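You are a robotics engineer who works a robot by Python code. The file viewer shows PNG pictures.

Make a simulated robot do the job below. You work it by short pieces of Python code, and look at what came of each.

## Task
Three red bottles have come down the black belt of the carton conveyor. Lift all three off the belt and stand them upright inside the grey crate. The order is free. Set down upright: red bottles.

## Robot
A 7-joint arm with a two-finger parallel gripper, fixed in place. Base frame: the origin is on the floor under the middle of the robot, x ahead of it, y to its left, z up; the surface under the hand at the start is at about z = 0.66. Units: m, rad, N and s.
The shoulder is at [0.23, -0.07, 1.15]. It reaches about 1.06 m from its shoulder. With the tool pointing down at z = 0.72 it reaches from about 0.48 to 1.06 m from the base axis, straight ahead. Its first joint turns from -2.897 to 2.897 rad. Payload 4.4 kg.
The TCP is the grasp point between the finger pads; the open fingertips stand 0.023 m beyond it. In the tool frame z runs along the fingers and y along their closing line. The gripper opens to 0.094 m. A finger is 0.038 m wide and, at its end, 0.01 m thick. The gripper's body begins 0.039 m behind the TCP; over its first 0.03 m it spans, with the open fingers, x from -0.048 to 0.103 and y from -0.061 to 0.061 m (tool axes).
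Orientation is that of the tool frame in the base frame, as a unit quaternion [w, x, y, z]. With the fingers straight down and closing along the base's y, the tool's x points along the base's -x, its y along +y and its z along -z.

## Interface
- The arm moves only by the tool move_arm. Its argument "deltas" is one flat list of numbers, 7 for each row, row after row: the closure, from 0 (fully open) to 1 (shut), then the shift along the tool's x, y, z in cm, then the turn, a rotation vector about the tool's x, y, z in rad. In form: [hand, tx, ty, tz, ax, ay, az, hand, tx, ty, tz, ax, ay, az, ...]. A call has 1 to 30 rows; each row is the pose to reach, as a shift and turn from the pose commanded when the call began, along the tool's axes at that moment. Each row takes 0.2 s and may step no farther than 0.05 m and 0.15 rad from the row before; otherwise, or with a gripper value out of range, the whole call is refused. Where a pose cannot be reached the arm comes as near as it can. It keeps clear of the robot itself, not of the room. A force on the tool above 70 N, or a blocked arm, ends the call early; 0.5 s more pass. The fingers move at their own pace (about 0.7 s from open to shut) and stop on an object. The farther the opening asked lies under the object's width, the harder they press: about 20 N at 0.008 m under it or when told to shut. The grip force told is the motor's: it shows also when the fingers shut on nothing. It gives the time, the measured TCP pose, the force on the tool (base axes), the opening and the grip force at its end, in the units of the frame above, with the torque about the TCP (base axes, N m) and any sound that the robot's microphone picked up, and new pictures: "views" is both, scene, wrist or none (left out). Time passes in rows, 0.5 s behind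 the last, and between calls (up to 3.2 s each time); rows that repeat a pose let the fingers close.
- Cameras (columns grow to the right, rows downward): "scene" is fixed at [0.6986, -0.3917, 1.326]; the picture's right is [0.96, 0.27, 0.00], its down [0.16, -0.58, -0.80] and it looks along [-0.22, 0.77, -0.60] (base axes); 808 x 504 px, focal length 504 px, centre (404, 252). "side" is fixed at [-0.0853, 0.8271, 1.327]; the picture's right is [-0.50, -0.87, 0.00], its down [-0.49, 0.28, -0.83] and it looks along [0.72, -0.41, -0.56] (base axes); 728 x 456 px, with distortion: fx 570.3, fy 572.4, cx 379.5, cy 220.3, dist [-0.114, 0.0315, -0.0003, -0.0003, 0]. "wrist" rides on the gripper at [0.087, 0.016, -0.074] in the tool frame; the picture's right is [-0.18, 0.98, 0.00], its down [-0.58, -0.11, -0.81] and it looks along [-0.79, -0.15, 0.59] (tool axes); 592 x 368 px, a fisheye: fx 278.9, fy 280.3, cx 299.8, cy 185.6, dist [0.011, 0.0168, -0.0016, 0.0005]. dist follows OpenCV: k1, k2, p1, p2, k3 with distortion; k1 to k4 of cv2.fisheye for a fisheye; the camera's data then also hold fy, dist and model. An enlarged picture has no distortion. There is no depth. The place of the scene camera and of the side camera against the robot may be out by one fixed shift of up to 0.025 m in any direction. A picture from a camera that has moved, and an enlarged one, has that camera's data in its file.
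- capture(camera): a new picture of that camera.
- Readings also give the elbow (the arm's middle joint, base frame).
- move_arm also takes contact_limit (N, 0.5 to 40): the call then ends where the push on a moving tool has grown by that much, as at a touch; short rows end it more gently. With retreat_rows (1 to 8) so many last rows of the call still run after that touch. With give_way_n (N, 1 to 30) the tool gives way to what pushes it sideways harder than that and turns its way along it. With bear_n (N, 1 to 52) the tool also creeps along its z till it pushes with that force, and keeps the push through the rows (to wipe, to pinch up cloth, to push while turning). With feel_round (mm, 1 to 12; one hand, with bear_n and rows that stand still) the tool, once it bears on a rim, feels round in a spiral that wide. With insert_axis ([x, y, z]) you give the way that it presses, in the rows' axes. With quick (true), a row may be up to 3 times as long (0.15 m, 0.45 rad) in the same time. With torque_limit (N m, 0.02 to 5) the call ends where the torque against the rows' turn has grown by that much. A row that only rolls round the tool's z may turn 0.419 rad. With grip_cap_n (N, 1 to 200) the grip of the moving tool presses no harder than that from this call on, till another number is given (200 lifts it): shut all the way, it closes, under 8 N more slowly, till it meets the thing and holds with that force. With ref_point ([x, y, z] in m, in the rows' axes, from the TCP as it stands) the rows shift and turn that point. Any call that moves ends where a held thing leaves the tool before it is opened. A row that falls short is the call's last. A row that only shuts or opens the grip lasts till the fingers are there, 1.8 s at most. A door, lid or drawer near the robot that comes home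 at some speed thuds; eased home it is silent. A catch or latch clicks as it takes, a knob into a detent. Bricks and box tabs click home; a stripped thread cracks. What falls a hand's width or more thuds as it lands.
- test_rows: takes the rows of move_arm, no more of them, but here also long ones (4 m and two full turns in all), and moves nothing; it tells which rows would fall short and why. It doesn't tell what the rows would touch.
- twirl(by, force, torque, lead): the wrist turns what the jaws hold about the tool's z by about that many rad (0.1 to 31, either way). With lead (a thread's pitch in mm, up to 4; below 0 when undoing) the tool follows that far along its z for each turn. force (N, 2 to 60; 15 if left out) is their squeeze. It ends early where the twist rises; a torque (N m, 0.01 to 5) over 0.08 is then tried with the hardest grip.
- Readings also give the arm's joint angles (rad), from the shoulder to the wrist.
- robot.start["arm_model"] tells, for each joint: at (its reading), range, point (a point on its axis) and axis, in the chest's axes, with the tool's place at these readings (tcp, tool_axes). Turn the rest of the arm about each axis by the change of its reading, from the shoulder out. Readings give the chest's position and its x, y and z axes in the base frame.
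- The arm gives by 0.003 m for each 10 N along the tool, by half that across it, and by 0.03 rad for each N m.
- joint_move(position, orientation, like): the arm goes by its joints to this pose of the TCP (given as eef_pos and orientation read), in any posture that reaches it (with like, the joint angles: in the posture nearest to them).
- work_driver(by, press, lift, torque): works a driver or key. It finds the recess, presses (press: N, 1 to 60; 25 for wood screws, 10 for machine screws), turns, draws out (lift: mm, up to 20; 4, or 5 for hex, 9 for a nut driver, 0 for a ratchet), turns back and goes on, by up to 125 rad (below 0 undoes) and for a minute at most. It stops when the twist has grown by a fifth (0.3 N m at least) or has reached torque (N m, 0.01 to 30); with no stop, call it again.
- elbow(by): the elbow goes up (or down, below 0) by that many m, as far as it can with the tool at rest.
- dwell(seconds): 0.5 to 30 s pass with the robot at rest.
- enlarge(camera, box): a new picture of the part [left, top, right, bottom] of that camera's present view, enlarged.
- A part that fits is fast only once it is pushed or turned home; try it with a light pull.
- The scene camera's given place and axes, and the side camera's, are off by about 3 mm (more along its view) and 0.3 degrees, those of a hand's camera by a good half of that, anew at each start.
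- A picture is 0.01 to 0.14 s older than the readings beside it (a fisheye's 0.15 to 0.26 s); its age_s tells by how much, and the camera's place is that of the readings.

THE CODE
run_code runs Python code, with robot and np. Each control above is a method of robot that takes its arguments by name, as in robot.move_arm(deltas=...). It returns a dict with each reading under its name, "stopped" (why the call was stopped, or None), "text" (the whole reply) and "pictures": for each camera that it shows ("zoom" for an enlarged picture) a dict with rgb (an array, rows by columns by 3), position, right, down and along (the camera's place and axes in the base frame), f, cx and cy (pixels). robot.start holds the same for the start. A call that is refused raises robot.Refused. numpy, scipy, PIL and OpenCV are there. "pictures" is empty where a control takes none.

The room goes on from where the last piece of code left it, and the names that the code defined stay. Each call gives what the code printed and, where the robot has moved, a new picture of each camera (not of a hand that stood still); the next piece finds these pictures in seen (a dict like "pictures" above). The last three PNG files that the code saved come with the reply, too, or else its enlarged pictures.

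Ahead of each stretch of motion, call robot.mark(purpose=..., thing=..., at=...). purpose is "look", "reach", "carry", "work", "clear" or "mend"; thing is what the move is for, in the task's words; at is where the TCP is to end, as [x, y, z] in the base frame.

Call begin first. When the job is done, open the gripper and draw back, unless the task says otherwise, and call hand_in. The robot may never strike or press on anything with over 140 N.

Request:
begin()

```text
The code runs in /workdir/runs/start0.
t: 0.0
eef_pos: [0.3129, 0.4778, 0.9636]
orientation: [-0.001, 0.0, 1.0, -0.001]
contact_force: [0.2, 0.6, -0.3]
ft_torque: [0.01, -0.01, -0.01]
width: 0.0941
grasp_force: 0.0
joint angles: [-1.428, 0.675, -0.007, 1.984, 0.009, 0.482, 1.412]
elbow: [0.2753, 0.2511, 1.4856]
chest position: [0.2317, 0.0017, 1.1482]
chest axes: [[1.0, 0.0002, -0.0009], [-0.0002, 1.0, -0.0007], [0.0009, 0.0007, 1.0]]
at 0 s; pictures: scene, wrist, side
```

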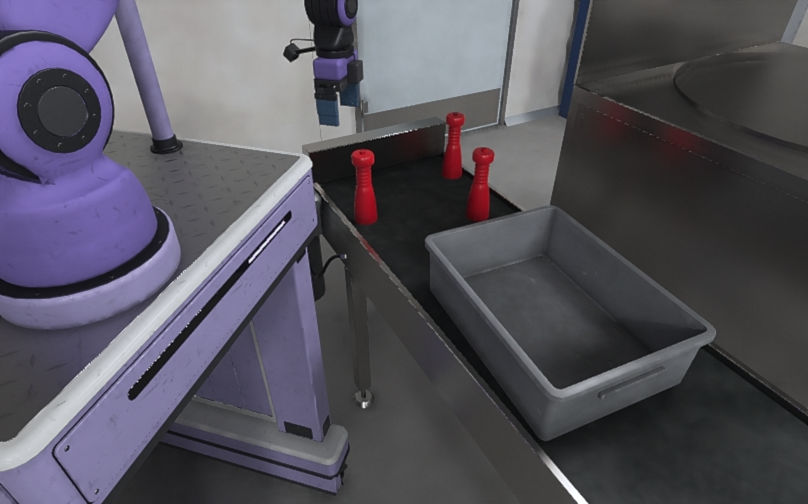

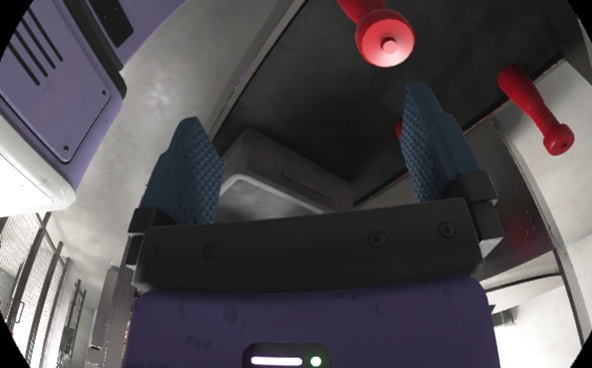

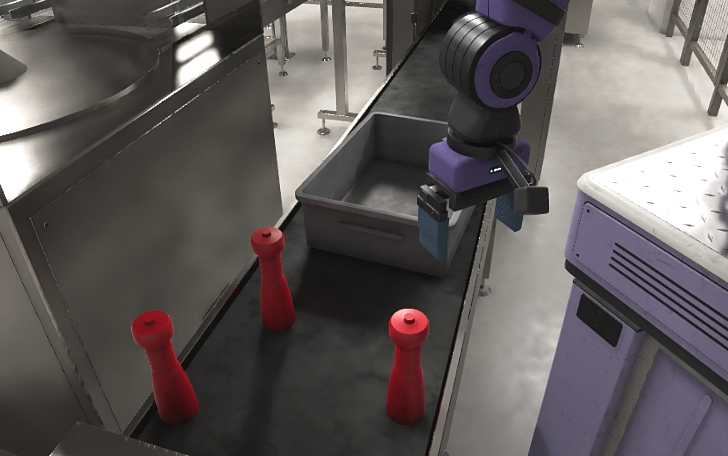

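```python
s=robot.start
print(s.keys())
for k,v in s.items():
    if k not in('pictures',): print(k,v)
for k,p in s['pictures'].items():
    print(k,{a:b for a,b in p.items() if a!='rgb'})
from PIL import Image
for k,p in s['pictures'].items():
    Image.fromarray(p['rgb']).resize((p['rgb'].shape[1]*2,p['rgb'].shape[0]*2),Image.LANCZOS).save(f'{k}0.png')
```

```text
dict_keys(['stopped', 'text', 't', 'eef_pos', 'orientation', 'contact_force', 'ft_torque', 'width', 'grasp_force', 'joint angles', 'elbow', 'chest position', 'chest axes', 'pictures', 'arm_model'])
stopped None
text t: 0.0
eef_pos: [0.3129, 0.4778, 0.9636]
orientation: [-0.001, 0.0, 1.0, -0.001]
contact_force: [0.2, 0.6, -0.3]
ft_torque: [0.01, -0.01, -0.01]
width: 0.0941
grasp_force: 0.0
joint angles: [-1.428, 0.675, -0.007, 1.984, 0.009, 0.482, 1.412]
elbow: [0.2753, 0.2511, 1.4856]
chest position: [0.2317, 0.0017, 1.1482]
chest axes: [[1.0, 0.0002, -0.0009], [-0.0002, 1.0, -0.0007], [0.0009, 0.0007, 1.0]]
t 0.0
eef_pos [0.3129, 0.4778, 0.9636]
orientation [-0.001, 0.0, 1.0, -0.001]
contact_force [0.2, 0.6, -0.3]
ft_torque [0.01, -0.01, -0.01]
width 0.0941
grasp_force 0.0
joint angles [-1.428, 0.675, -0.007, 1.984, 0.009, 0.482, 1.412]
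elbow [0.2753, 0.2511, 1.4856]
chest position [0.2317, 0.0017, 1.1482]
chest axes [[1.0, 0.0002, -0.0009], [-0.0002, 1.0, -0.0007], [0.0009, 0.0007, 1.0]]
arm_model {'at': [-1.42698, 0.67527, -0.00698, 1.98479, 0.0096, 0.48136, 1.41267], 'range': [[-2.86234, 2.86234], [-1.46608, 2.05949], [-2.56563, 2.56563], [0.03491, 2.56563], [-2.86234, 2.86234], [-2.00713, 2.00713], [-3.00197, 3.00197]], 'point': [[-0.0009, -0.0707, -0.1596], [-0.001, -0.0709, 0.0004], [0.0114, 0.0156, 0.1097], [0.0454, 0.2497, 0.3386], [0.0606, 0.347, 0.2408], [0.0813, 0.4758, -0.0084], [0.0814, 0.4759, -0.0784]], 'axis': [[0.0009, 0.0007, -1.0], [-0.9897, 0.1434, -0.0008], [0.0889, 0.6181, 0.7811], [-0.9889, 0.1488, -0.0052], [0.0736, 0.458, -0.8859], [-0.9876, 0.1572, -0.0007], [0.0009, 0.0009, -1.0]], 'slides': [False, False, False, False, False, False, False], 'tcp': [0.0815, 0.476, -0.1854], 'tool_axes': [[-1.0, -0.0003, -0.0009], [-0.0003, 1.0, 0.0009], [0.0009, 0.0009, -1.0]]}
scene {'position': array([ 0.6986, -0.3917,  1.326 ]), 'right': array([0.9624, 0.2715, 0.    ]), 'down': array([ 0.163 , -0.5776, -0.7999]), 'along': array([-0.2172,  0.7698, -0.6002]), 'f': 503.6, 'cx': 404.0, 'cy': 252.0, 'age_s': 0.09}
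wrist {'position': array([0.2272, 0.4936, 1.0377]), 'right': array([ 0.1848,  0.9828, -0.0019]), 'down': array([ 0.5826, -0.108 ,  0.8055]), 'along': array([ 0.7915, -0.15  , -0.5925]), 'f': 278.9, 'cx': 299.8, 'cy': 185.6, 'fy': 280.3, 'dist': array([ 0.011 ,  0.0168, -0.0016,  0.0005]), 'model': 'fisheye', 'age_s': 0.253}
side {'position': array([-0.0853,  0.8271,  1.327 ]), 'right': array([-0.4966, -0.868 ,  0.    ]), 'down': array([-0.4851,  0.2776, -0.8292]), 'along': array([ 0.7197, -0.4118, -0.5589]), 'f': 570.3, 'cx': 379.5, 'cy': 220.3, 'fy': 572.4, 'dist': array([-0.114 ,  0.0315, -0.0003, -0.0003,  0.    ]), 'model': 'radial', 'age_s': 0.119}
at 0 s; pictures: scene0.png, wrist0.png, side0.png
```

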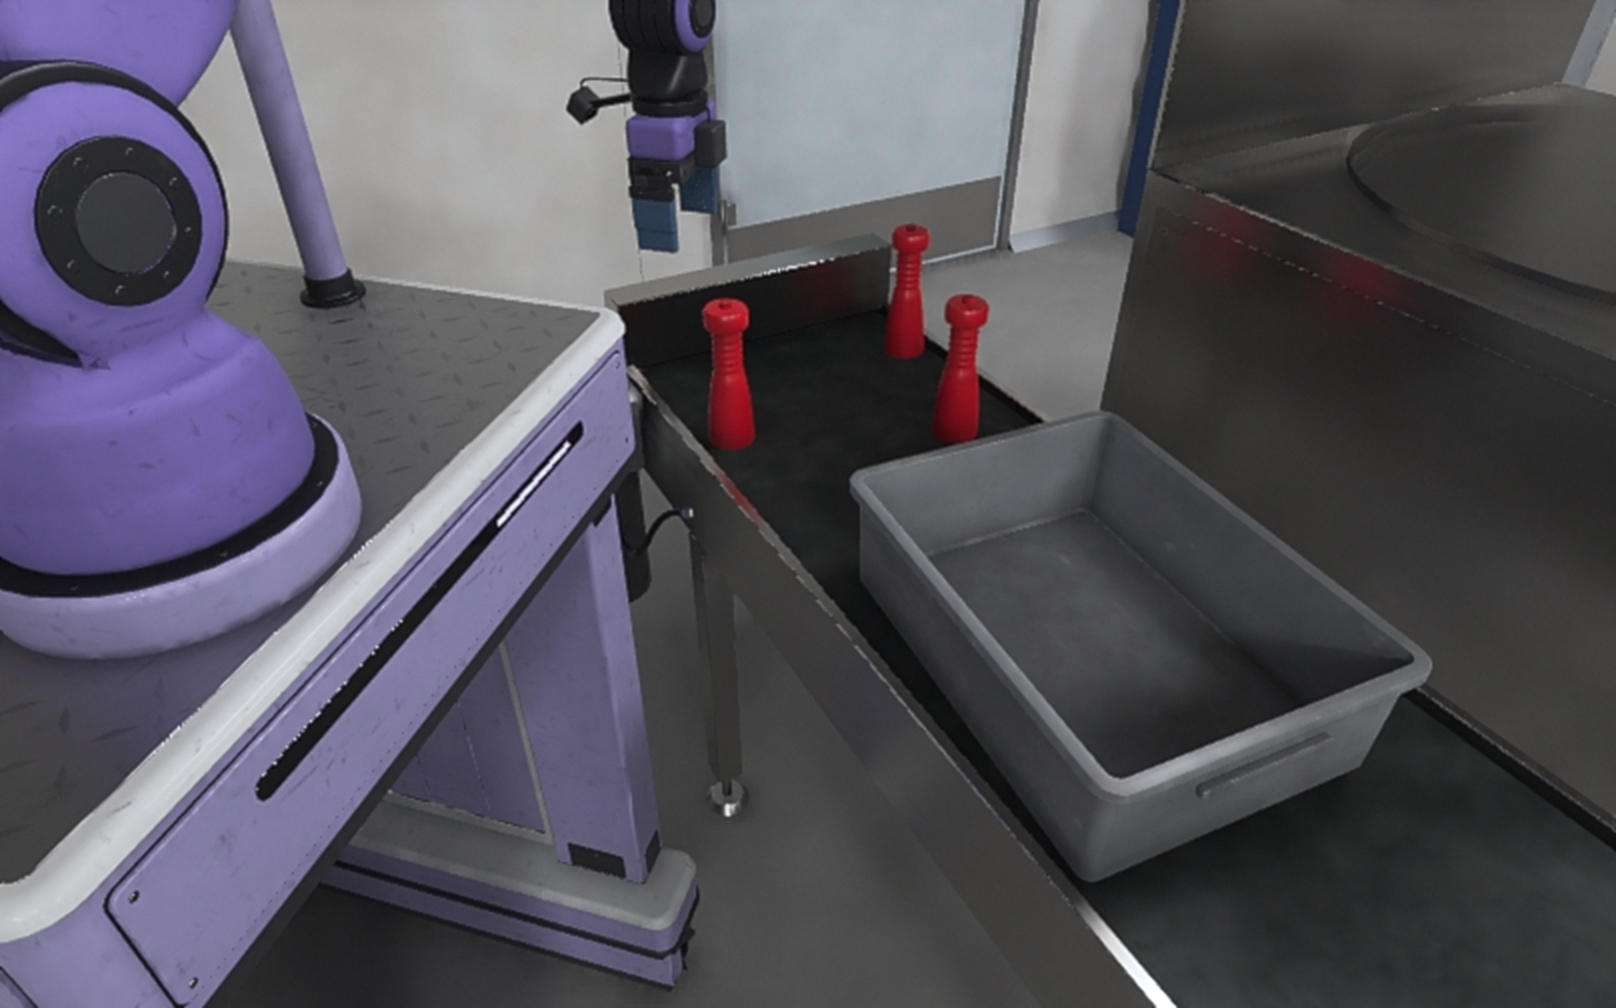

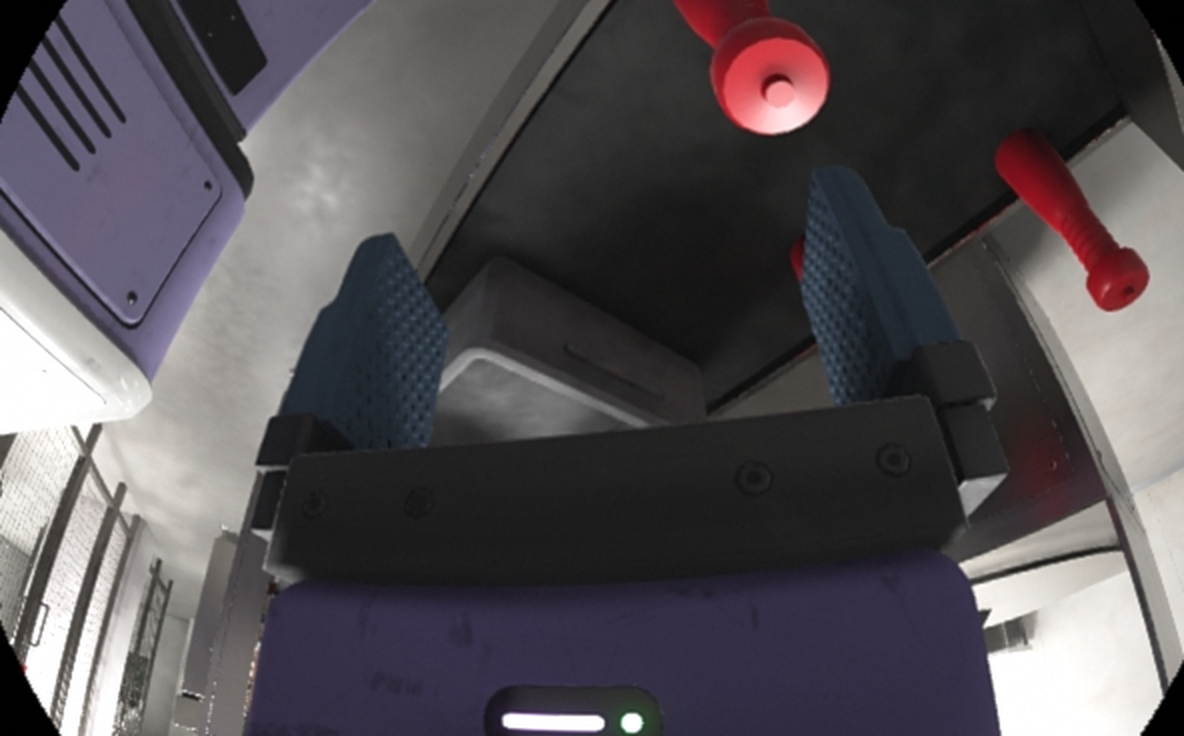

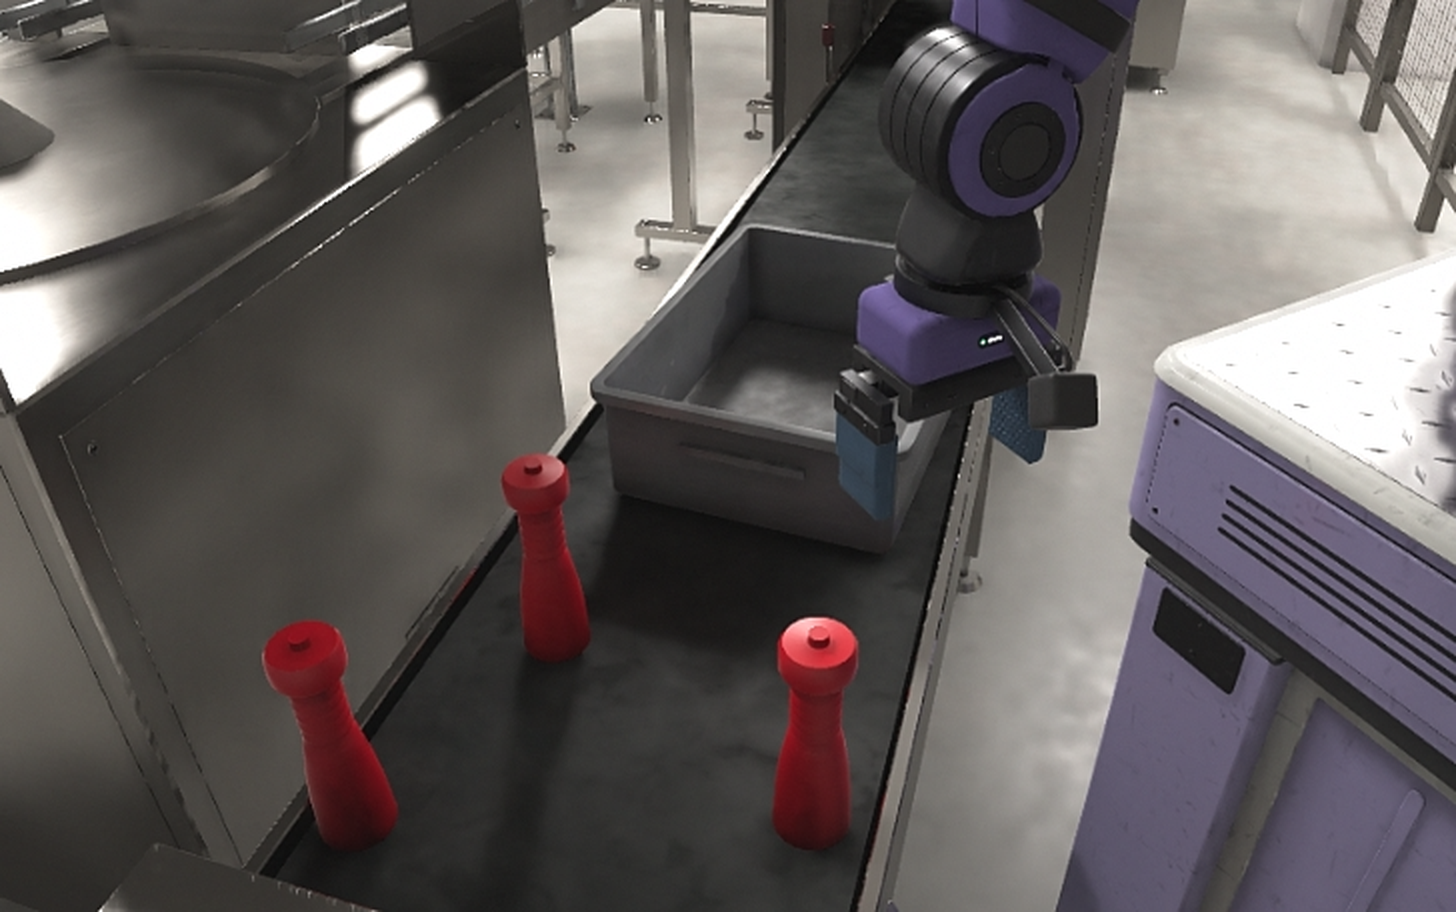

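```python
Z={}
def zoom(name,cam,box):
    r=robot.enlarge(camera=cam,box=box)
    p=r['pictures']['zoom']; Z[name]=p
    print(name,p['rgb'].shape,{a:b for a,b in p.items() if a!='rgb'})
    Image.fromarray(p['rgb']).save(name+'.png')
    return p
zoom('scA','scene',[300,140,430,230])
zoom('scB','scene',[420,138,550,228])
zoom('scC','scene',[390,100,520,190])
```

```text
scA (504, 808, 3) {'position': array([ 0.6986, -0.3917,  1.326 ]), 'right': array([0.9624, 0.2715, 0.    ]), 'down': array([ 0.163 , -0.5776, -0.7999]), 'along': array([-0.2172,  0.7698, -0.6002]), 'f': 2820.0, 'cx': 622.4, 'cy': 627.2, 'age_s': 0.09}
scB (504, 808, 3) {'position': array([ 0.6986, -0.3917,  1.326 ]), 'right': array([0.9624, 0.2715, 0.    ]), 'down': array([ 0.163 , -0.5776, -0.7999]), 'along': array([-0.2172,  0.7698, -0.6002]), 'f': 2820.0, 'cx': -49.6, 'cy': 638.4, 'age_s': 0.09}
scC (504, 808, 3) {'position': array([ 0.6986, -0.3917,  1.326 ]), 'right': array([0.9624, 0.2715, 0.    ]), 'down': array([ 0.163 , -0.5776, -0.7999]), 'along': array([-0.2172,  0.7698, -0.6002]), 'f': 2820.0, 'cx': 118.4, 'cy': 851.2, 'age_s': 0.09}
at 0 s; pictures: scA.png, scB.png, scC.png
```

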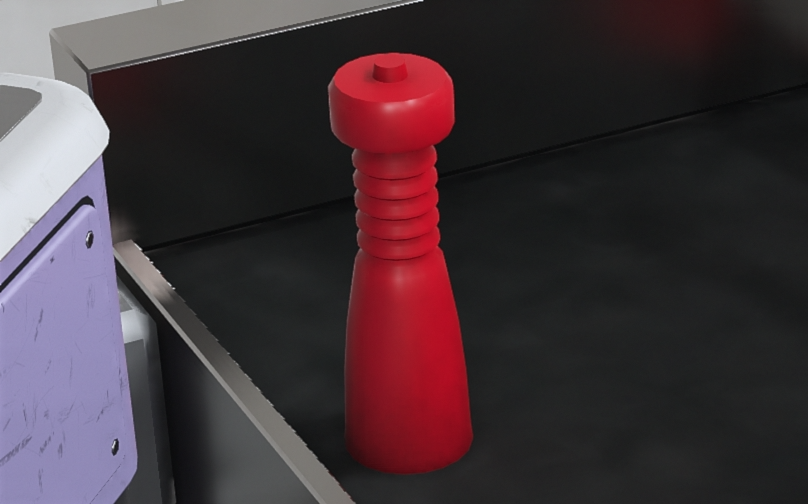

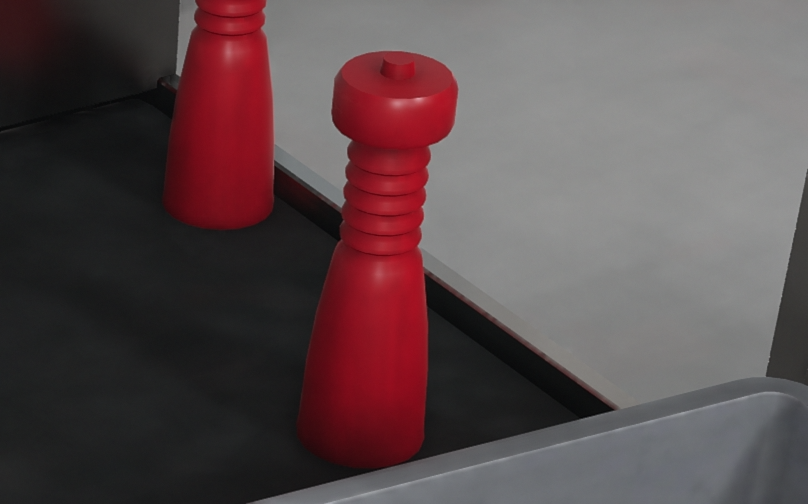

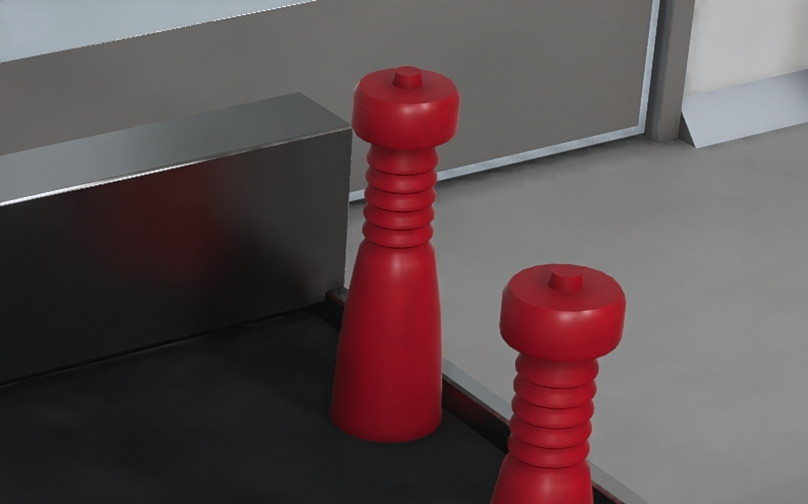

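```python
zoom('siA','side',[320,295,500,435])
zoom('siB','side',[190,215,360,340])
zoom('siC','side',[75,295,255,435])
```

```text
siA (453, 728, 3) {'position': array([-0.0853,  0.8271,  1.327 ]), 'right': array([-0.4966, -0.868 ,  0.    ]), 'down': array([-0.4851,  0.2776, -0.8292]), 'along': array([ 0.7197, -0.4118, -0.5589]), 'f': 1795.0, 'cx': 265.4, 'cy': -234.8, 'age_s': 0.119}
siB (453, 728, 3) {'position': array([-0.0853,  0.8271,  1.327 ]), 'right': array([-0.4966, -0.868 ,  0.    ]), 'down': array([-0.4851,  0.2776, -0.8292]), 'along': array([ 0.7197, -0.4118, -0.5589]), 'f': 2040.1, 'cx': 743.8, 'cy': 19.1, 'age_s': 0.119}
siC (453, 728, 3) {'position': array([-0.0853,  0.8271,  1.327 ]), 'right': array([-0.4966, -0.868 ,  0.    ]), 'down': array([-0.4851,  0.2776, -0.8292]), 'along': array([ 0.7197, -0.4118, -0.5589]), 'f': 1730.8, 'cx': 1038.6, 'cy': -227.8, 'age_s': 0.119}
at 0 s; pictures: siA.png, siB.png, siC.png
```

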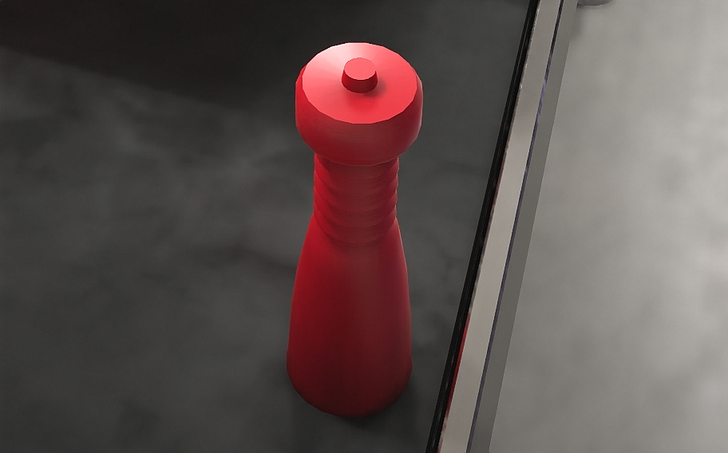

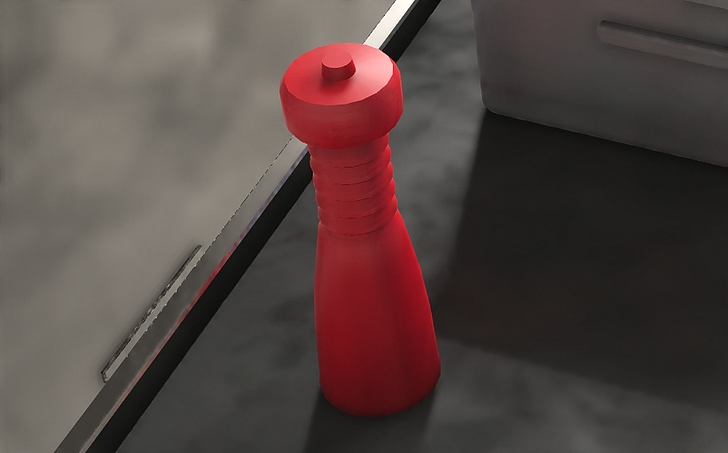

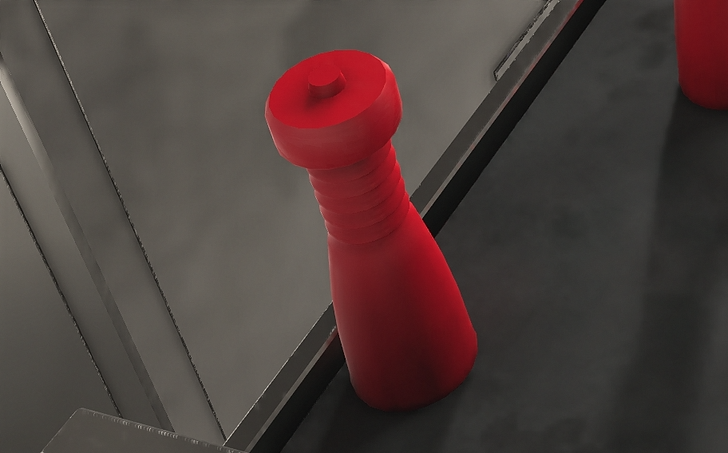

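```python
import cv2
def ray(p,u,v):
    if 'dist' in p and p.get('dist') is not None:
        K=np.array([[p['f'],0,p['cx']],[0,p.get('fy',p['f']),p['cy']],[0,0,1]])
        pt=np.array([[[u,v]]],float)
        if p['model']=='fisheye': x,y=cv2.fisheye.undistortPoints(pt,K,np.array(p['dist']))[0,0]
        else: x,y=cv2.undistortPoints(pt,K,np.array(p['dist']))[0,0]
    else:
        x,y=(u-p['cx'])/p['f'],(v-p['cy'])/p['f']
    d=x*np.array(p['right'])+y*np.array(p['down'])+np.array(p['along'])
    return np.array(p['position'],float),d/np.linalg.norm(d)
def tri(rays):
    A=np.zeros((3,3));b=np.zeros(3)
    for o,d in rays:
        M=np.eye(3)-np.outer(d,d);A+=M;b+=M@o
    x=np.linalg.solve(A,b)
    return x,[float(np.linalg.norm((np.eye(3)-np.outer(d,d))@(x-o))) for o,d in rays]
def onz(r,z):
    o,d=r;return o+d*(z-o[2])/d[2]
np.set_printoptions(precision=4,suppress=True)
kn={'A':[('scA',389.5,61),('siA',359.5,68.5)],'B':[('scB',398.5,58),('siB',337,58.5)],'C':[('scC',408,71),('siC',323.5,75)]}
for k,v in kn.items():
    print(k,tri([ray(Z[n],u,w) for n,u,w in v]))
zoom('scG','scene',[270,50,400,132])
zoom('siG','side',[390,160,560,270])
zoom('wrA','wrist',[320,0,450,85])
```

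```text
A (array([0.3381, 0.5459, 0.8468]), [0.002837509062988826, 0.0028375090629888778])
B (array([0.5909, 0.6323, 0.847 ]), [0.0003270708414887164, 0.0003270708414887344])
C (array([0.4908, 0.8241, 0.8446]), [0.0003434368298124105, 0.0003434368298125126])
scG (504, 808, 3) {'position': array([ 0.6986, -0.3917,  1.326 ]), 'right': array([0.9624, 0.2715, 0.    ]), 'down': array([ 0.163 , -0.5776, -0.7999]), 'along': array([-0.2172,  0.7698, -0.6002]), 'f': 3095.1, 'cx': 828.1, 'cy': 1241.6, 'age_s': 0.09}
siG (453, 728, 3) {'position': array([-0.0853,  0.8271,  1.327 ]), 'right': array([-0.4966, -0.868 ,  0.    ]), 'down': array([-0.4851,  0.2776, -0.8292]), 'along': array([ 0.7197, -0.4118, -0.5589]), 'f': 2330.3, 'cx': -31.2, 'cy': 248.5, 'age_s': 0.119}
wrA (592, 592, 3) {'position': array([0.2272, 0.4936, 1.0377]), 'right': array([ 0.1848,  0.9828, -0.0019]), 'down': array([ 0.5826, -0.108 ,  0.8055]), 'along': array([ 0.7915, -0.15  , -0.5925]), 'f': 942.1, 'cx': -71.7, 'cy': 880.5, 'age_s': 0.253}
at 0 s; pictures: scG.png, siG.png, wrA.png
```

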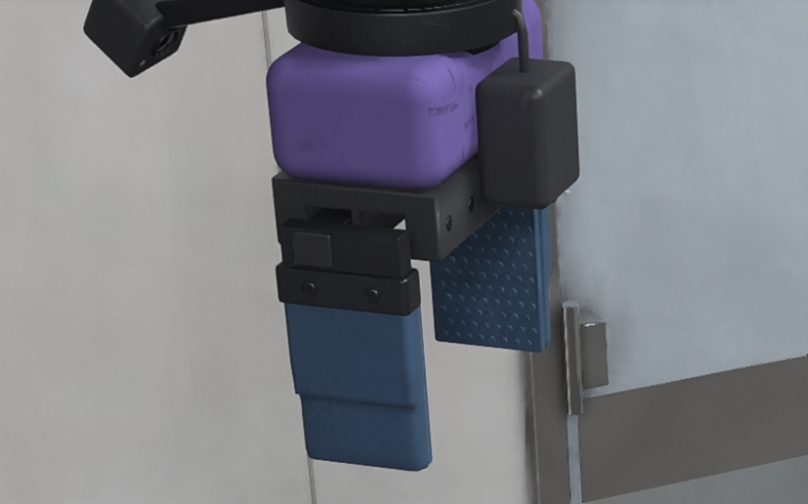

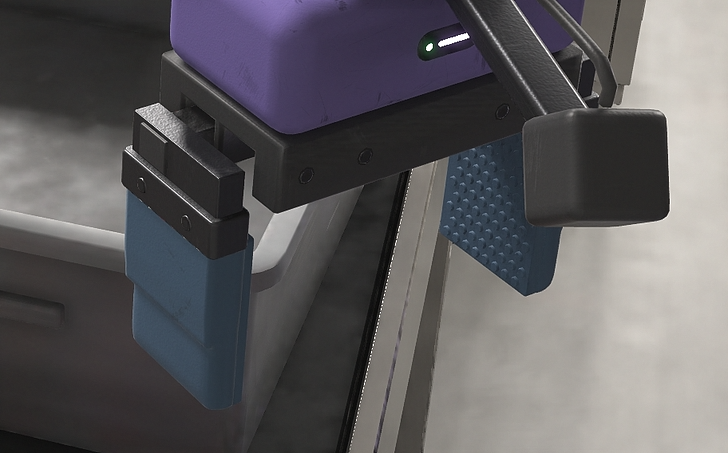

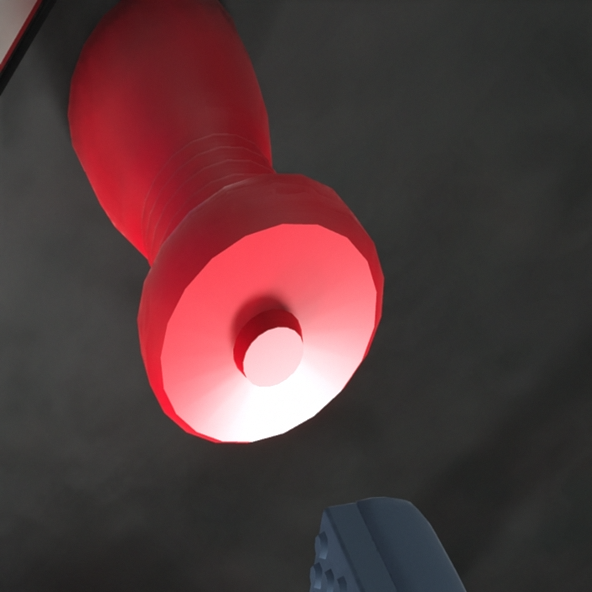

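```python
from scipy.spatial.transform import Rotation as Rot
def Rq(q): return Rot.from_quat([q[1],q[2],q[3],q[0]]).as_matrix()
def proj(p,X,shift=np.zeros(3)):
    X=np.atleast_2d(X)-(np.array(p['position'])+shift)
    c=np.stack([X@p['right'],X@p['down'],X@p['along']],1)
    if p.get('dist') is not None:
        K=np.array([[p['f'],0,p['cx']],[0,p.get('fy',p['f']),p['cy']],[0,0,1]])
        if p['model']=='fisheye': return cv2.fisheye.projectPoints(c[None],np.zeros(3),np.zeros(3),K,np.array(p['dist']))[0][0]
        return cv2.projectPoints(c,np.zeros(3),np.zeros(3),K,np.array(p['dist']))[0][:,0]
    return np.stack([p['cx']+p['f']*c[:,0]/c[:,2],p['cy']+p['f']*c[:,1]/c[:,2]],1)
R0=Rq(s['orientation']);P0=np.array(s['eef_pos'])
pts=np.array([P0+R0@np.array([x,y,0.023]) for x in(-.019,.019) for y in(-.057,-.047,.047,.057)])
for n in('scG','siG'):
    im=Z[n]['rgb'].copy()
    for X,(u,v) in zip(pts,proj(Z[n],pts)):
        cv2.circle(im,(int(round(u)),int(round(v))),2,(255,255,0),-1);print(n,X,u.round(1),v.round(1))
    Image.fromarray(im).resize((im.shape[1]*2,im.shape[0]*2),Image.LANCZOS).save(n+'o.png')
zoom('wrC','wrist',[485,55,590,165])
```

```text
scG [0.3319 0.4208 0.9407] 390.5 511.6
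scG [0.3319 0.4308 0.9407] 403.0 498.7
scG [0.3319 0.5248 0.9405] 511.0 386.8
scG [0.3319 0.5348 0.9404] 521.6 375.9
scG [0.2939 0.4208 0.9408] 274.5 497.5
scG [0.2939 0.4308 0.9407] 287.8 484.8
scG [0.2939 0.5248 0.9405] 403.1 374.8
scG [0.2939 0.5348 0.9405] 414.4 364.0
siG [0.3319 0.4208 0.9407] 465.0 266.1
siG [0.3319 0.4308 0.9407] 438.3 275.8
siG [0.3319 0.5248 0.9405] 169.8 372.9
siG [0.3319 0.5348 0.9404] 139.4 384.0
siG [0.2939 0.4208 0.9408] 552.8 332.1
siG [0.2939 0.4308 0.9407] 525.4 342.6
siG [0.2939 0.5248 0.9405] 250.5 448.3
siG [0.2939 0.5348 0.9405] 219.2 460.3
wrC (592, 592, 3) {'position': array([0.2272, 0.4936, 1.0377]), 'right': array([ 0.1848,  0.9828, -0.0019]), 'down': array([ 0.5826, -0.108 ,  0.8055]), 'along': array([ 0.7915, -0.15  , -0.5925]), 'f': 581.4, 'cx': -451.4, 'cy': 554.4, 'age_s': 0.253}
at 0 s; pictures: scGo.png, siGo.png, wrC.png
```

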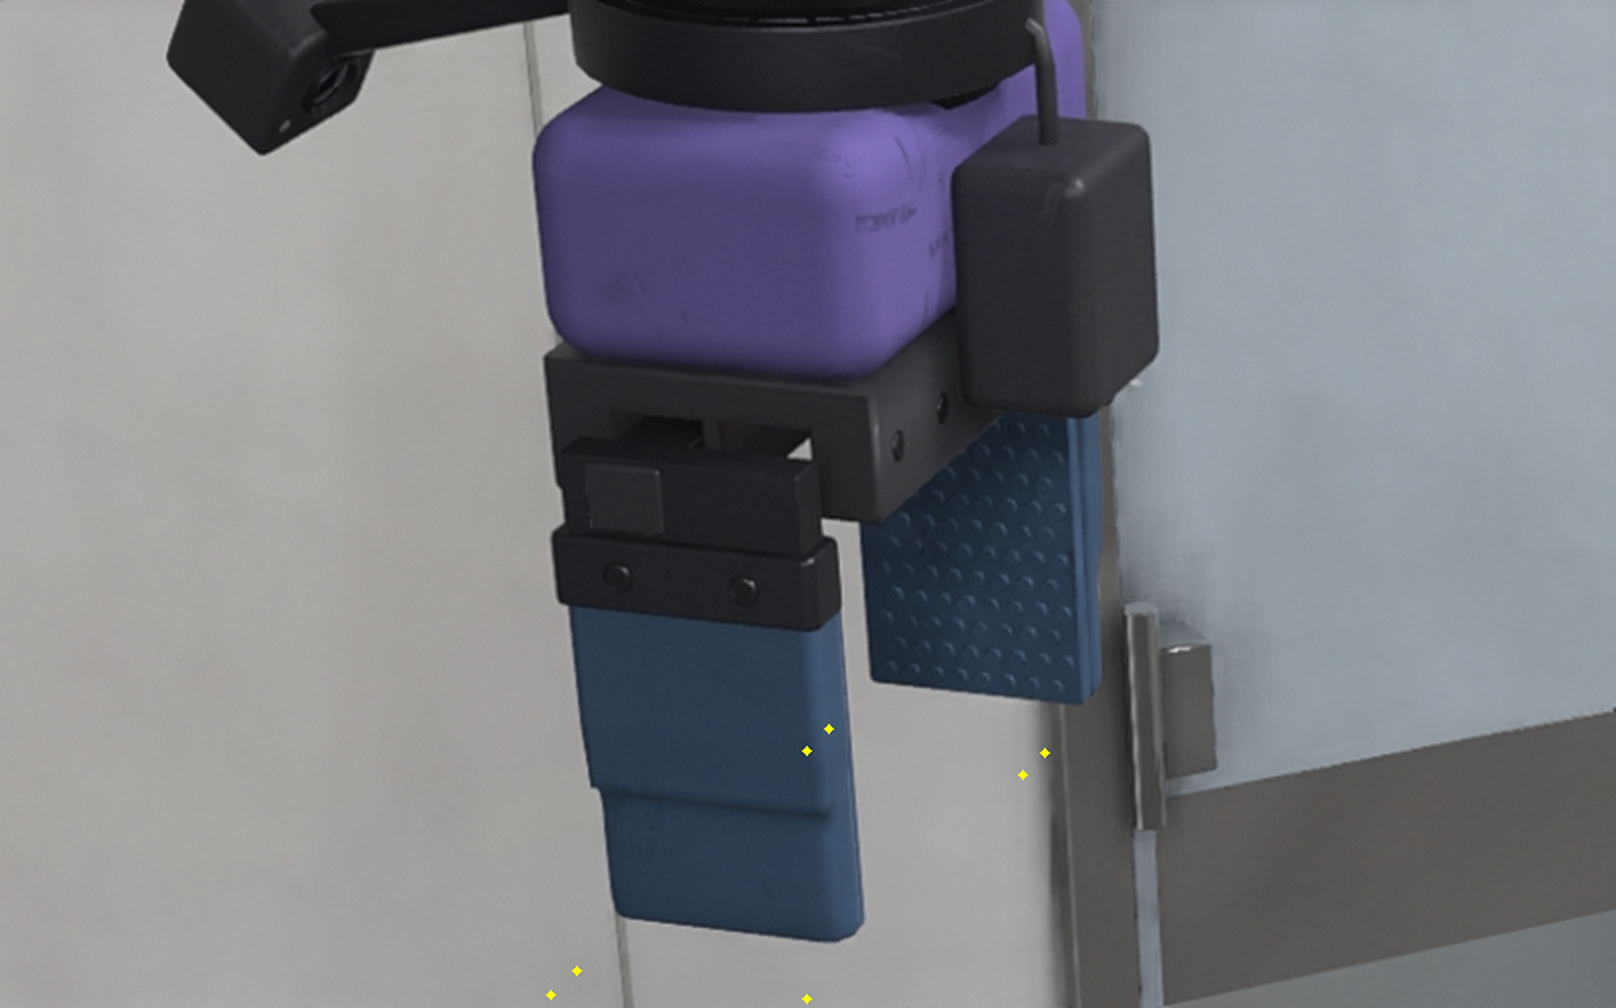

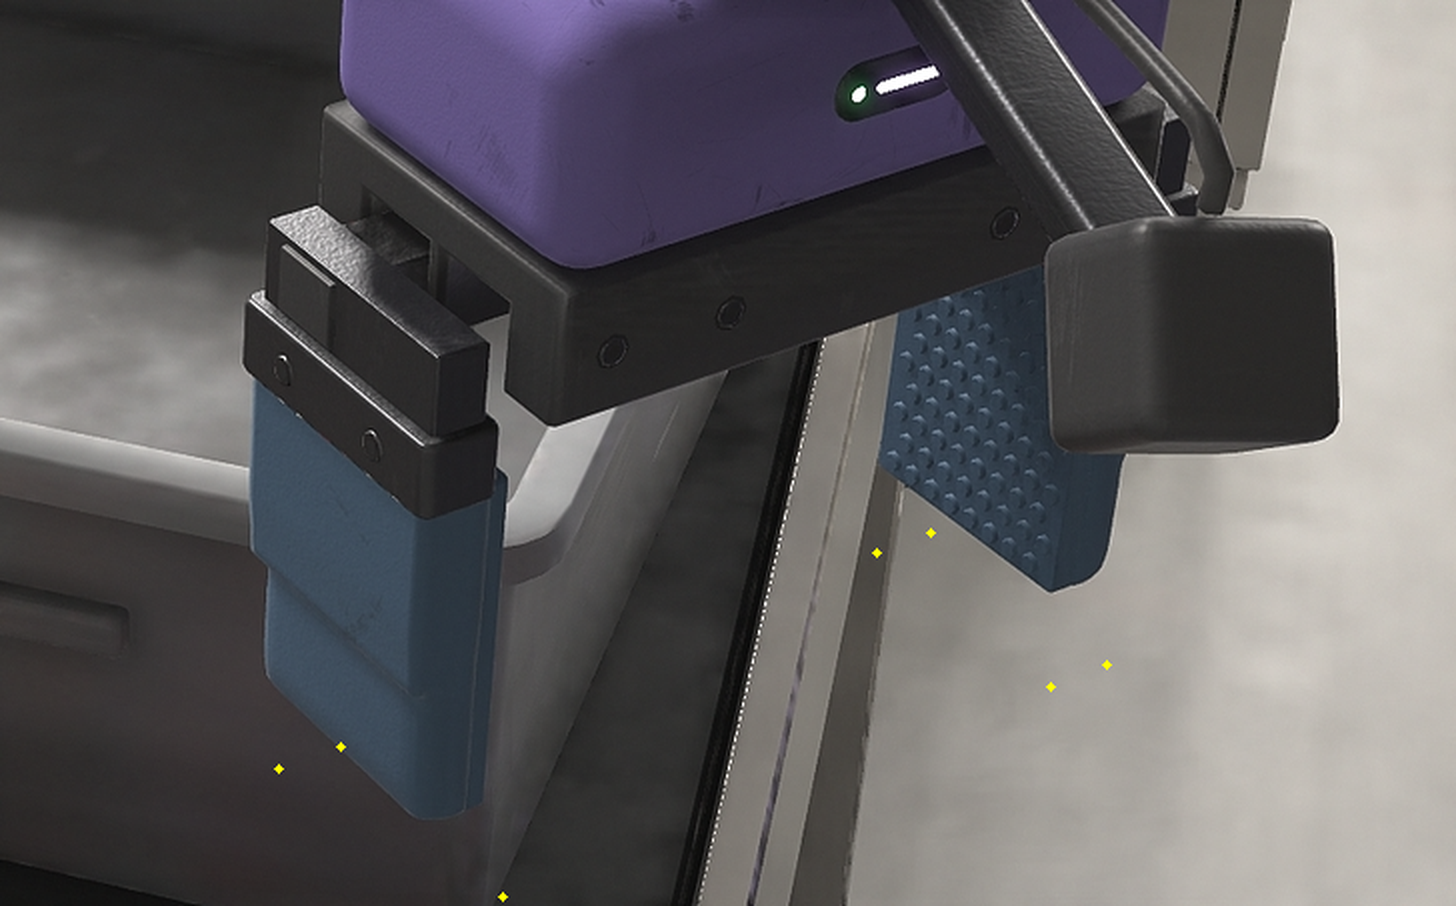

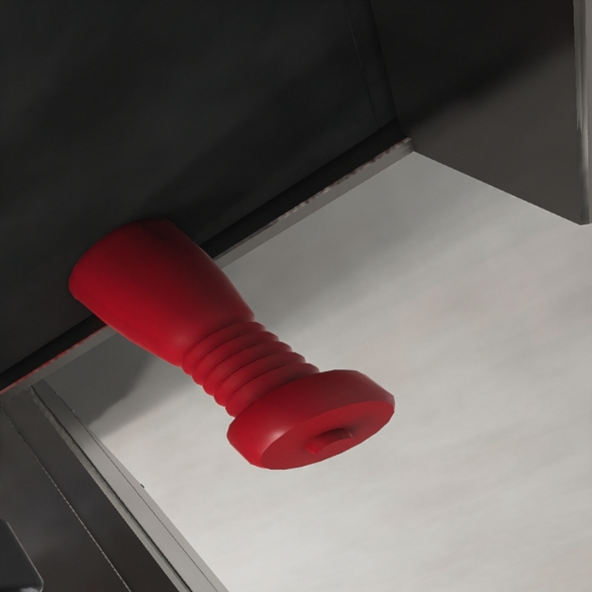

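```python
from scipy.optimize import least_squares
def fp(x,y): return P0+R0@np.array([x,y,0.023])
known=[('scG',fp(.019,.047),436,340.5),('scG',fp(-.019,.047),541.5,352),('scG',fp(-.019,-.047),432,461),
('siG',fp(-.019,-.047),439.5,231),('siG',fp(.019,-.047),526,296),('siG',fp(.019,.047),241.5,401)]
kn={'A':[('scA',389.5,61),('siA',359.5,68.5),('wrA',273,356.5)],'B':[('scB',398.5,58),('siB',337,58.5)],'C':[('scC',408,71),('siC',323.5,75),('wrC',335,447)]}
ci={'sc':0,'si':1,'wr':2}
def corr(p,c,x):
    i=ci[c];q=dict(p)
    dp=x[3+6*i:6+6*i]+(x[:3] if c!='wr' else 0);R=Rot.from_rotvec(x[6+6*i:9+6*i]).as_matrix()
    q['position']=np.array(p['position'])+dp
    for a in('right','down','along'):q[a]=R@np.array(p[a])
    return q
def res(x,verbose=False,sp=0.003):
    r=list(x[:3]/0.015)
    for i in range(3):
        k=1 if i<2 else .55
        r+=list(x[3+6*i:6+6*i]/(sp*k if i<2 else .0017))+list(x[6+6*i:9+6*i]/(np.radians(.3)*k))
    for n,X,u,v in known:
        e=proj(corr(Z[n],n[:2],x),X)[0]-[u,v];r+=list(e/2)
        if verbose:print(n,e)
    for j,(k,obs) in enumerate(kn.items()):
        X=np.array([x[21+2*j],x[22+2*j],x[27]])
        for n,u,v in obs:
            e=proj(corr(Z[n],n[:2],x),X)[0]-[u,v];r+=list(e/1.2)
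            if verbose:print(n,e)
    return np.array(r)
x0=np.zeros(28);x0[21:]=[.338,.546,.591,.632,.491,.824,.84]
for sp in(0.02,0.003):
    sol=least_squares(res,x0,kwargs={'sp':sp});xs=sol.x
    print(sol.cost,xs[:3],xs[3:21].reshape(3,6),xs[21:],np.sqrt(np.diag(np.linalg.inv(sol.jac.T@sol.jac)))[21:])
res(xs,True)
zoom('scK','scene',[400,195,740,450])
zoom('siK','side',[280,100,520,285])
```

```text
4.757633293602746 [-0.0002 -0.0031 -0.0093] [[-0.0035 -0.0002 -0.0051  0.0034  0.0006  0.0065]
 [ 0.0032 -0.0053 -0.0113  0.0015 -0.0008  0.0024]
 [-0.0008 -0.0011  0.0001  0.0002 -0.0001 -0.0002]] [0.33   0.5446 0.5806 0.6302 0.4798 0.8177 0.8363] [0.0007 0.0008 0.0024 0.0017 0.0018 0.0026 0.001 ]
6.15918288417585 [-0.0001 -0.0068 -0.0158] [[-0.0012  0.      0.0015  0.0046  0.0013  0.0072]
 [ 0.0012 -0.0003 -0.0021  0.0023  0.0005  0.0033]
 [-0.0013 -0.001   0.0005  0.0007 -0.      0.0007]] [0.3298 0.5452 0.5814 0.6314 0.4801 0.8197 0.8358] [0.0006 0.0007 0.0013 0.0015 0.0012 0.0018 0.0007]
scG [-2.4852  0.1132]
scG [0.0349 0.5498]
scG [ 1.4937 -0.5915]
siG [-2.2976 -1.163 ]
siG [-0.0863  0.3464]
siG [2.1947 0.5547]
scA [ 0.2729 -0.0405]
siA [-0.2201  0.3147]
wrA [-0.2341 -0.1153]
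scB [ 0.043  -0.0061]
siB [0.0297 0.0657]
scC [-0.0424 -0.0583]
siC [ 0.1551 -0.2302]
wrC [0.2577 0.1988]
scK (504, 808, 3) {'position': array([ 0.6986, -0.3917,  1.326 ]), 'right': array([0.9624, 0.2715, 0.    ]), 'down': array([ 0.163 , -0.5776, -0.7999]), 'along': array([-0.2172,  0.7698, -0.6002]), 'f': 995.3, 'cx': 75.9, 'cy': 112.7, 'age_s': 0.09}
siK (453, 728, 3) {'position': array([-0.0853,  0.8271,  1.327 ]), 'right': array([-0.4966, -0.868 ,  0.    ]), 'down': array([-0.4851,  0.2776, -0.8292]), 'along': array([ 0.7197, -0.4118, -0.5589]), 'f': 1387.8, 'cx': 313.0, 'cy': 295.1, 'age_s': 0.119}
at 0 s; pictures: scK.png, siK.png
```

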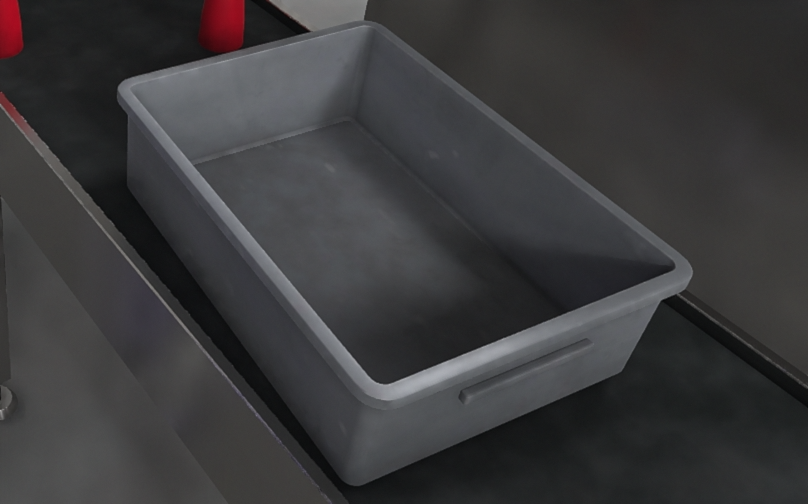

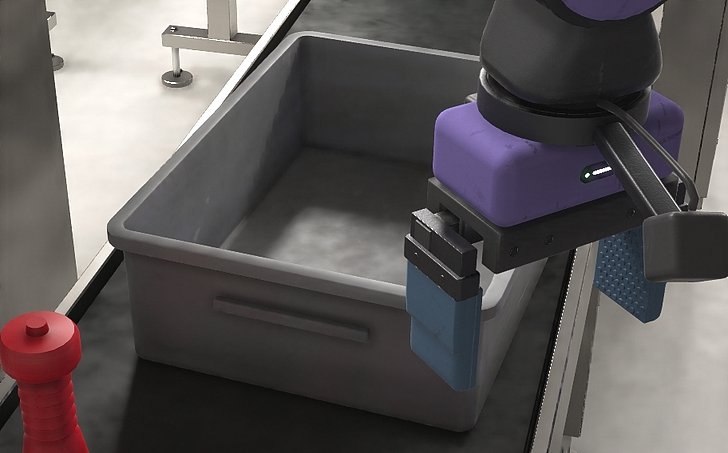

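```python
C=lambda n:corr(Z[n],n[:2],xs)
Bt={k:xs[21+2*j:23+2*j].copy() for j,k in enumerate('ABC')};ztop=xs[27]
# crate rim inner corners
print('far-right(+y)',tri([ray(C('scK'),367,27),ray(C('siK'),122,226)]))
print('near-right',tri([ray(C('scK'),676,267),ray(C('siK'),301,36)]))
for z in(0.76,0.77,0.78):
    print(z,[onz(ray(C('scK'),*uv),z) for uv in[(130,89),(367,27),(676,267),(382,386)]])
for z in(.65,.66,.67):
    print('floor',onz(ray(C('scK'),352,119),z),onz(ray(C('siK'),304,146),z),'outer',onz(ray(C('scK'),352,487),z),onz(ray(C('scK'),621,372),z),onz(ray(C('scK'),127,187),z),onz(ray(C('siK'),468,431),z),onz(ray(C('siK'),137,356),z))
# bottle profile from the silhouettes
def mask(p):
    r=p['rgb'].astype(int);return (r[...,0]>r[...,1]*1.5+8)&(r[...,0]>28)
for k in 'ABC':
    n='sc'+k;p=C(n);m=mask(p);n2='si'+k;p2=C(n2);m2=mask(p2)|(p2['rgb'][...,0]>200)
    out=[]
    for z in np.arange(.64,.845,.005):
        o=[]
        for pp,mm in((p,m),(p2,m2)):
            best=0
            for r in np.arange(.001,.04,.0005):
                a=np.linspace(0,6.283,48);X=np.stack([Bt[k][0]+r*np.cos(a),Bt[k][1]+r*np.sin(a),z+0*a],1)
                uv=np.round(proj(pp,X)).astype(int)
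                uv[:,1]=uv[:,1].clip(0,mm.shape[0]-1)
                if mm[uv[:,1],uv[:,0]].mean()>.94:best=r
                else:break
            o.append(round(best*2000))
        out.append((round(z,3),*o))
    print(k,[(float(a),b,c) for a,b,c in out])
```

```text
far-right(+y) (array([0.7417, 0.512 , 0.7806]), [0.0014432342315357977, 0.0014432342315359634])
near-right (array([0.9794, 0.2296, 0.7798]), [0.0006949553352274196, 0.0006949553352272142])
0.76 [array([0.5298, 0.3658, 0.76  ]), array([0.7424, 0.545 , 0.76  ]), array([0.9892, 0.2521, 0.76  ]), array([0.7767, 0.0738, 0.76  ])]
0.77 [array([0.5329, 0.3519, 0.77  ]), array([0.7416, 0.5279, 0.77  ]), array([0.9839, 0.2403, 0.77  ]), array([0.7752, 0.0653, 0.77  ])]
0.78 [array([0.5359, 0.3381, 0.78  ]), array([0.7408, 0.5108, 0.78  ]), array([0.9786, 0.2285, 0.78  ]), array([0.7738, 0.0567, 0.78  ])]
floor [0.7457 0.5306 0.65  ] [1.0017 0.2151 0.65  ] outer [0.7749 0.0676 0.65  ] [0.9813 0.2375 0.65  ] [0.5342 0.3501 0.65  ] [0.5508 0.3288 0.65  ] [0.7581 0.5042 0.65  ]
floor [0.745  0.5166 0.66  ] [0.9852 0.2243 0.66  ] outer [0.7738 0.0606 0.66  ] [0.977  0.2279 0.66  ] [0.5367 0.3388 0.66  ] [0.5412 0.3362 0.66  ] [0.7453 0.509  0.66  ]
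floor [0.7442 0.5025 0.67  ] [0.9687 0.2335 0.67  ] outer [0.7726 0.0535 0.67  ] [0.9728 0.2183 0.67  ] [0.5391 0.3274 0.67  ] [0.5315 0.3437 0.67  ] [0.7326 0.5138 0.67  ]
A [(0.64, 0, 20), (0.645, 2, 27), (0.65, 18, 34), (0.655, 33, 41), (0.66, 48, 48), (0.665, 54, 53), (0.67, 53, 53), (0.675, 52, 52), (0.68, 52, 52), (0.685, 51, 51), (0.69, 51, 51), (0.695, 50, 50), (0.7, 49, 50), (0.705, 49, 49), (0.71, 48, 48), (0.715, 47, 47), (0.72, 46, 46), (0.725, 44, 44), (0.73, 42, 42), (0.735, 41, 41), (0.74, 39, 39), (0.745, 37, 37), (0.75, 34, 36), (0.755, 32, 34), (0.76, 32, 33), (0.765, 32, 33), (0.77, 33, 33), (0.775, 32, 33), (0.78, 32, 33), (0.785, 33, 33), (0.79, 31, 33), (0.795, 32, 35), (0.8, 33, 38), (0.805, 40, 43), (0.81, 47, 47), (0.815, 48, 48), (0.82, 49, 48), (0.825, 47, 48), (0.83, 42, 41), (0.835, 21, 31), (0.84, 0, 20)]
B [(0.64, 0, 8), (0.645, 0, 18), (0.65, 16, 28), (0.655, 31, 38), (0.66, 47, 48), (0.665, 54, 54), (0.67, 53, 53), (0.675, 53, 53), (0.68, 52, 52), (0.685, 52, 52), (0.69, 51, 52), (0.695, 51, 51), (0.7, 50, 51), (0.705, 49, 49), (0.71, 48, 48), (0.715, 47, 47), (0.72, 46, 46), (0.725, 44, 44), (0.73, 43, 42), (0.735, 42, 41), (0.74, 40, 39), (0.745, 37, 37), (0.75, 34, 35), (0.755, 31, 33), (0.76, 32, 33), (0.765, 31, 33), (0.77, 31, 33), (0.775, 32, 33), (0.78, 31, 33), (0.785, 32, 33), (0.79, 30, 33), (0.795, 33, 33), (0.8, 30, 36), (0.805, 37, 42), (0.81, 47, 48), (0.815, 48, 48), (0.82, 18, 48), (0.825, 47, 48), (0.83, 38, 39), (0.835, 17, 25), (0.84, 0, 10)]
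C [(0.64, 0, 13), (0.645, 0, 21), (0.65, 9, 29), (0.655, 28, 38), (0.66, 46, 46), (0.665, 54, 52), (0.67, 53, 52), (0.675, 53, 52), (0.68, 52, 51), (0.685, 50, 51), (0.69, 49, 50), (0.695, 50, 50), (0.7, 49, 49), (0.705, 48, 49), (0.71, 47, 48), (0.715, 46, 47), (0.72, 45, 45), (0.725, 43, 43), (0.73, 41, 42), (0.735, 40, 40), (0.74, 38, 38), (0.745, 36, 37), (0.75, 34, 35), (0.755, 30, 33), (0.76, 32, 32), (0.765, 30, 32), (0.77, 31, 32), (0.775, 31, 32), (0.78, 30, 32), (0.785, 32, 32), (0.79, 30, 32), (0.795, 32, 33), (0.8, 29, 37), (0.805, 36, 42), (0.81, 47, 47), (0.815, 47, 48), (0.82, 47, 48), (0.825, 46, 48), (0.83, 38, 41), (0.835, 15, 29), (0.84, 0, 17)]
at 0 s; pictures: none, as the robot has not moved
```

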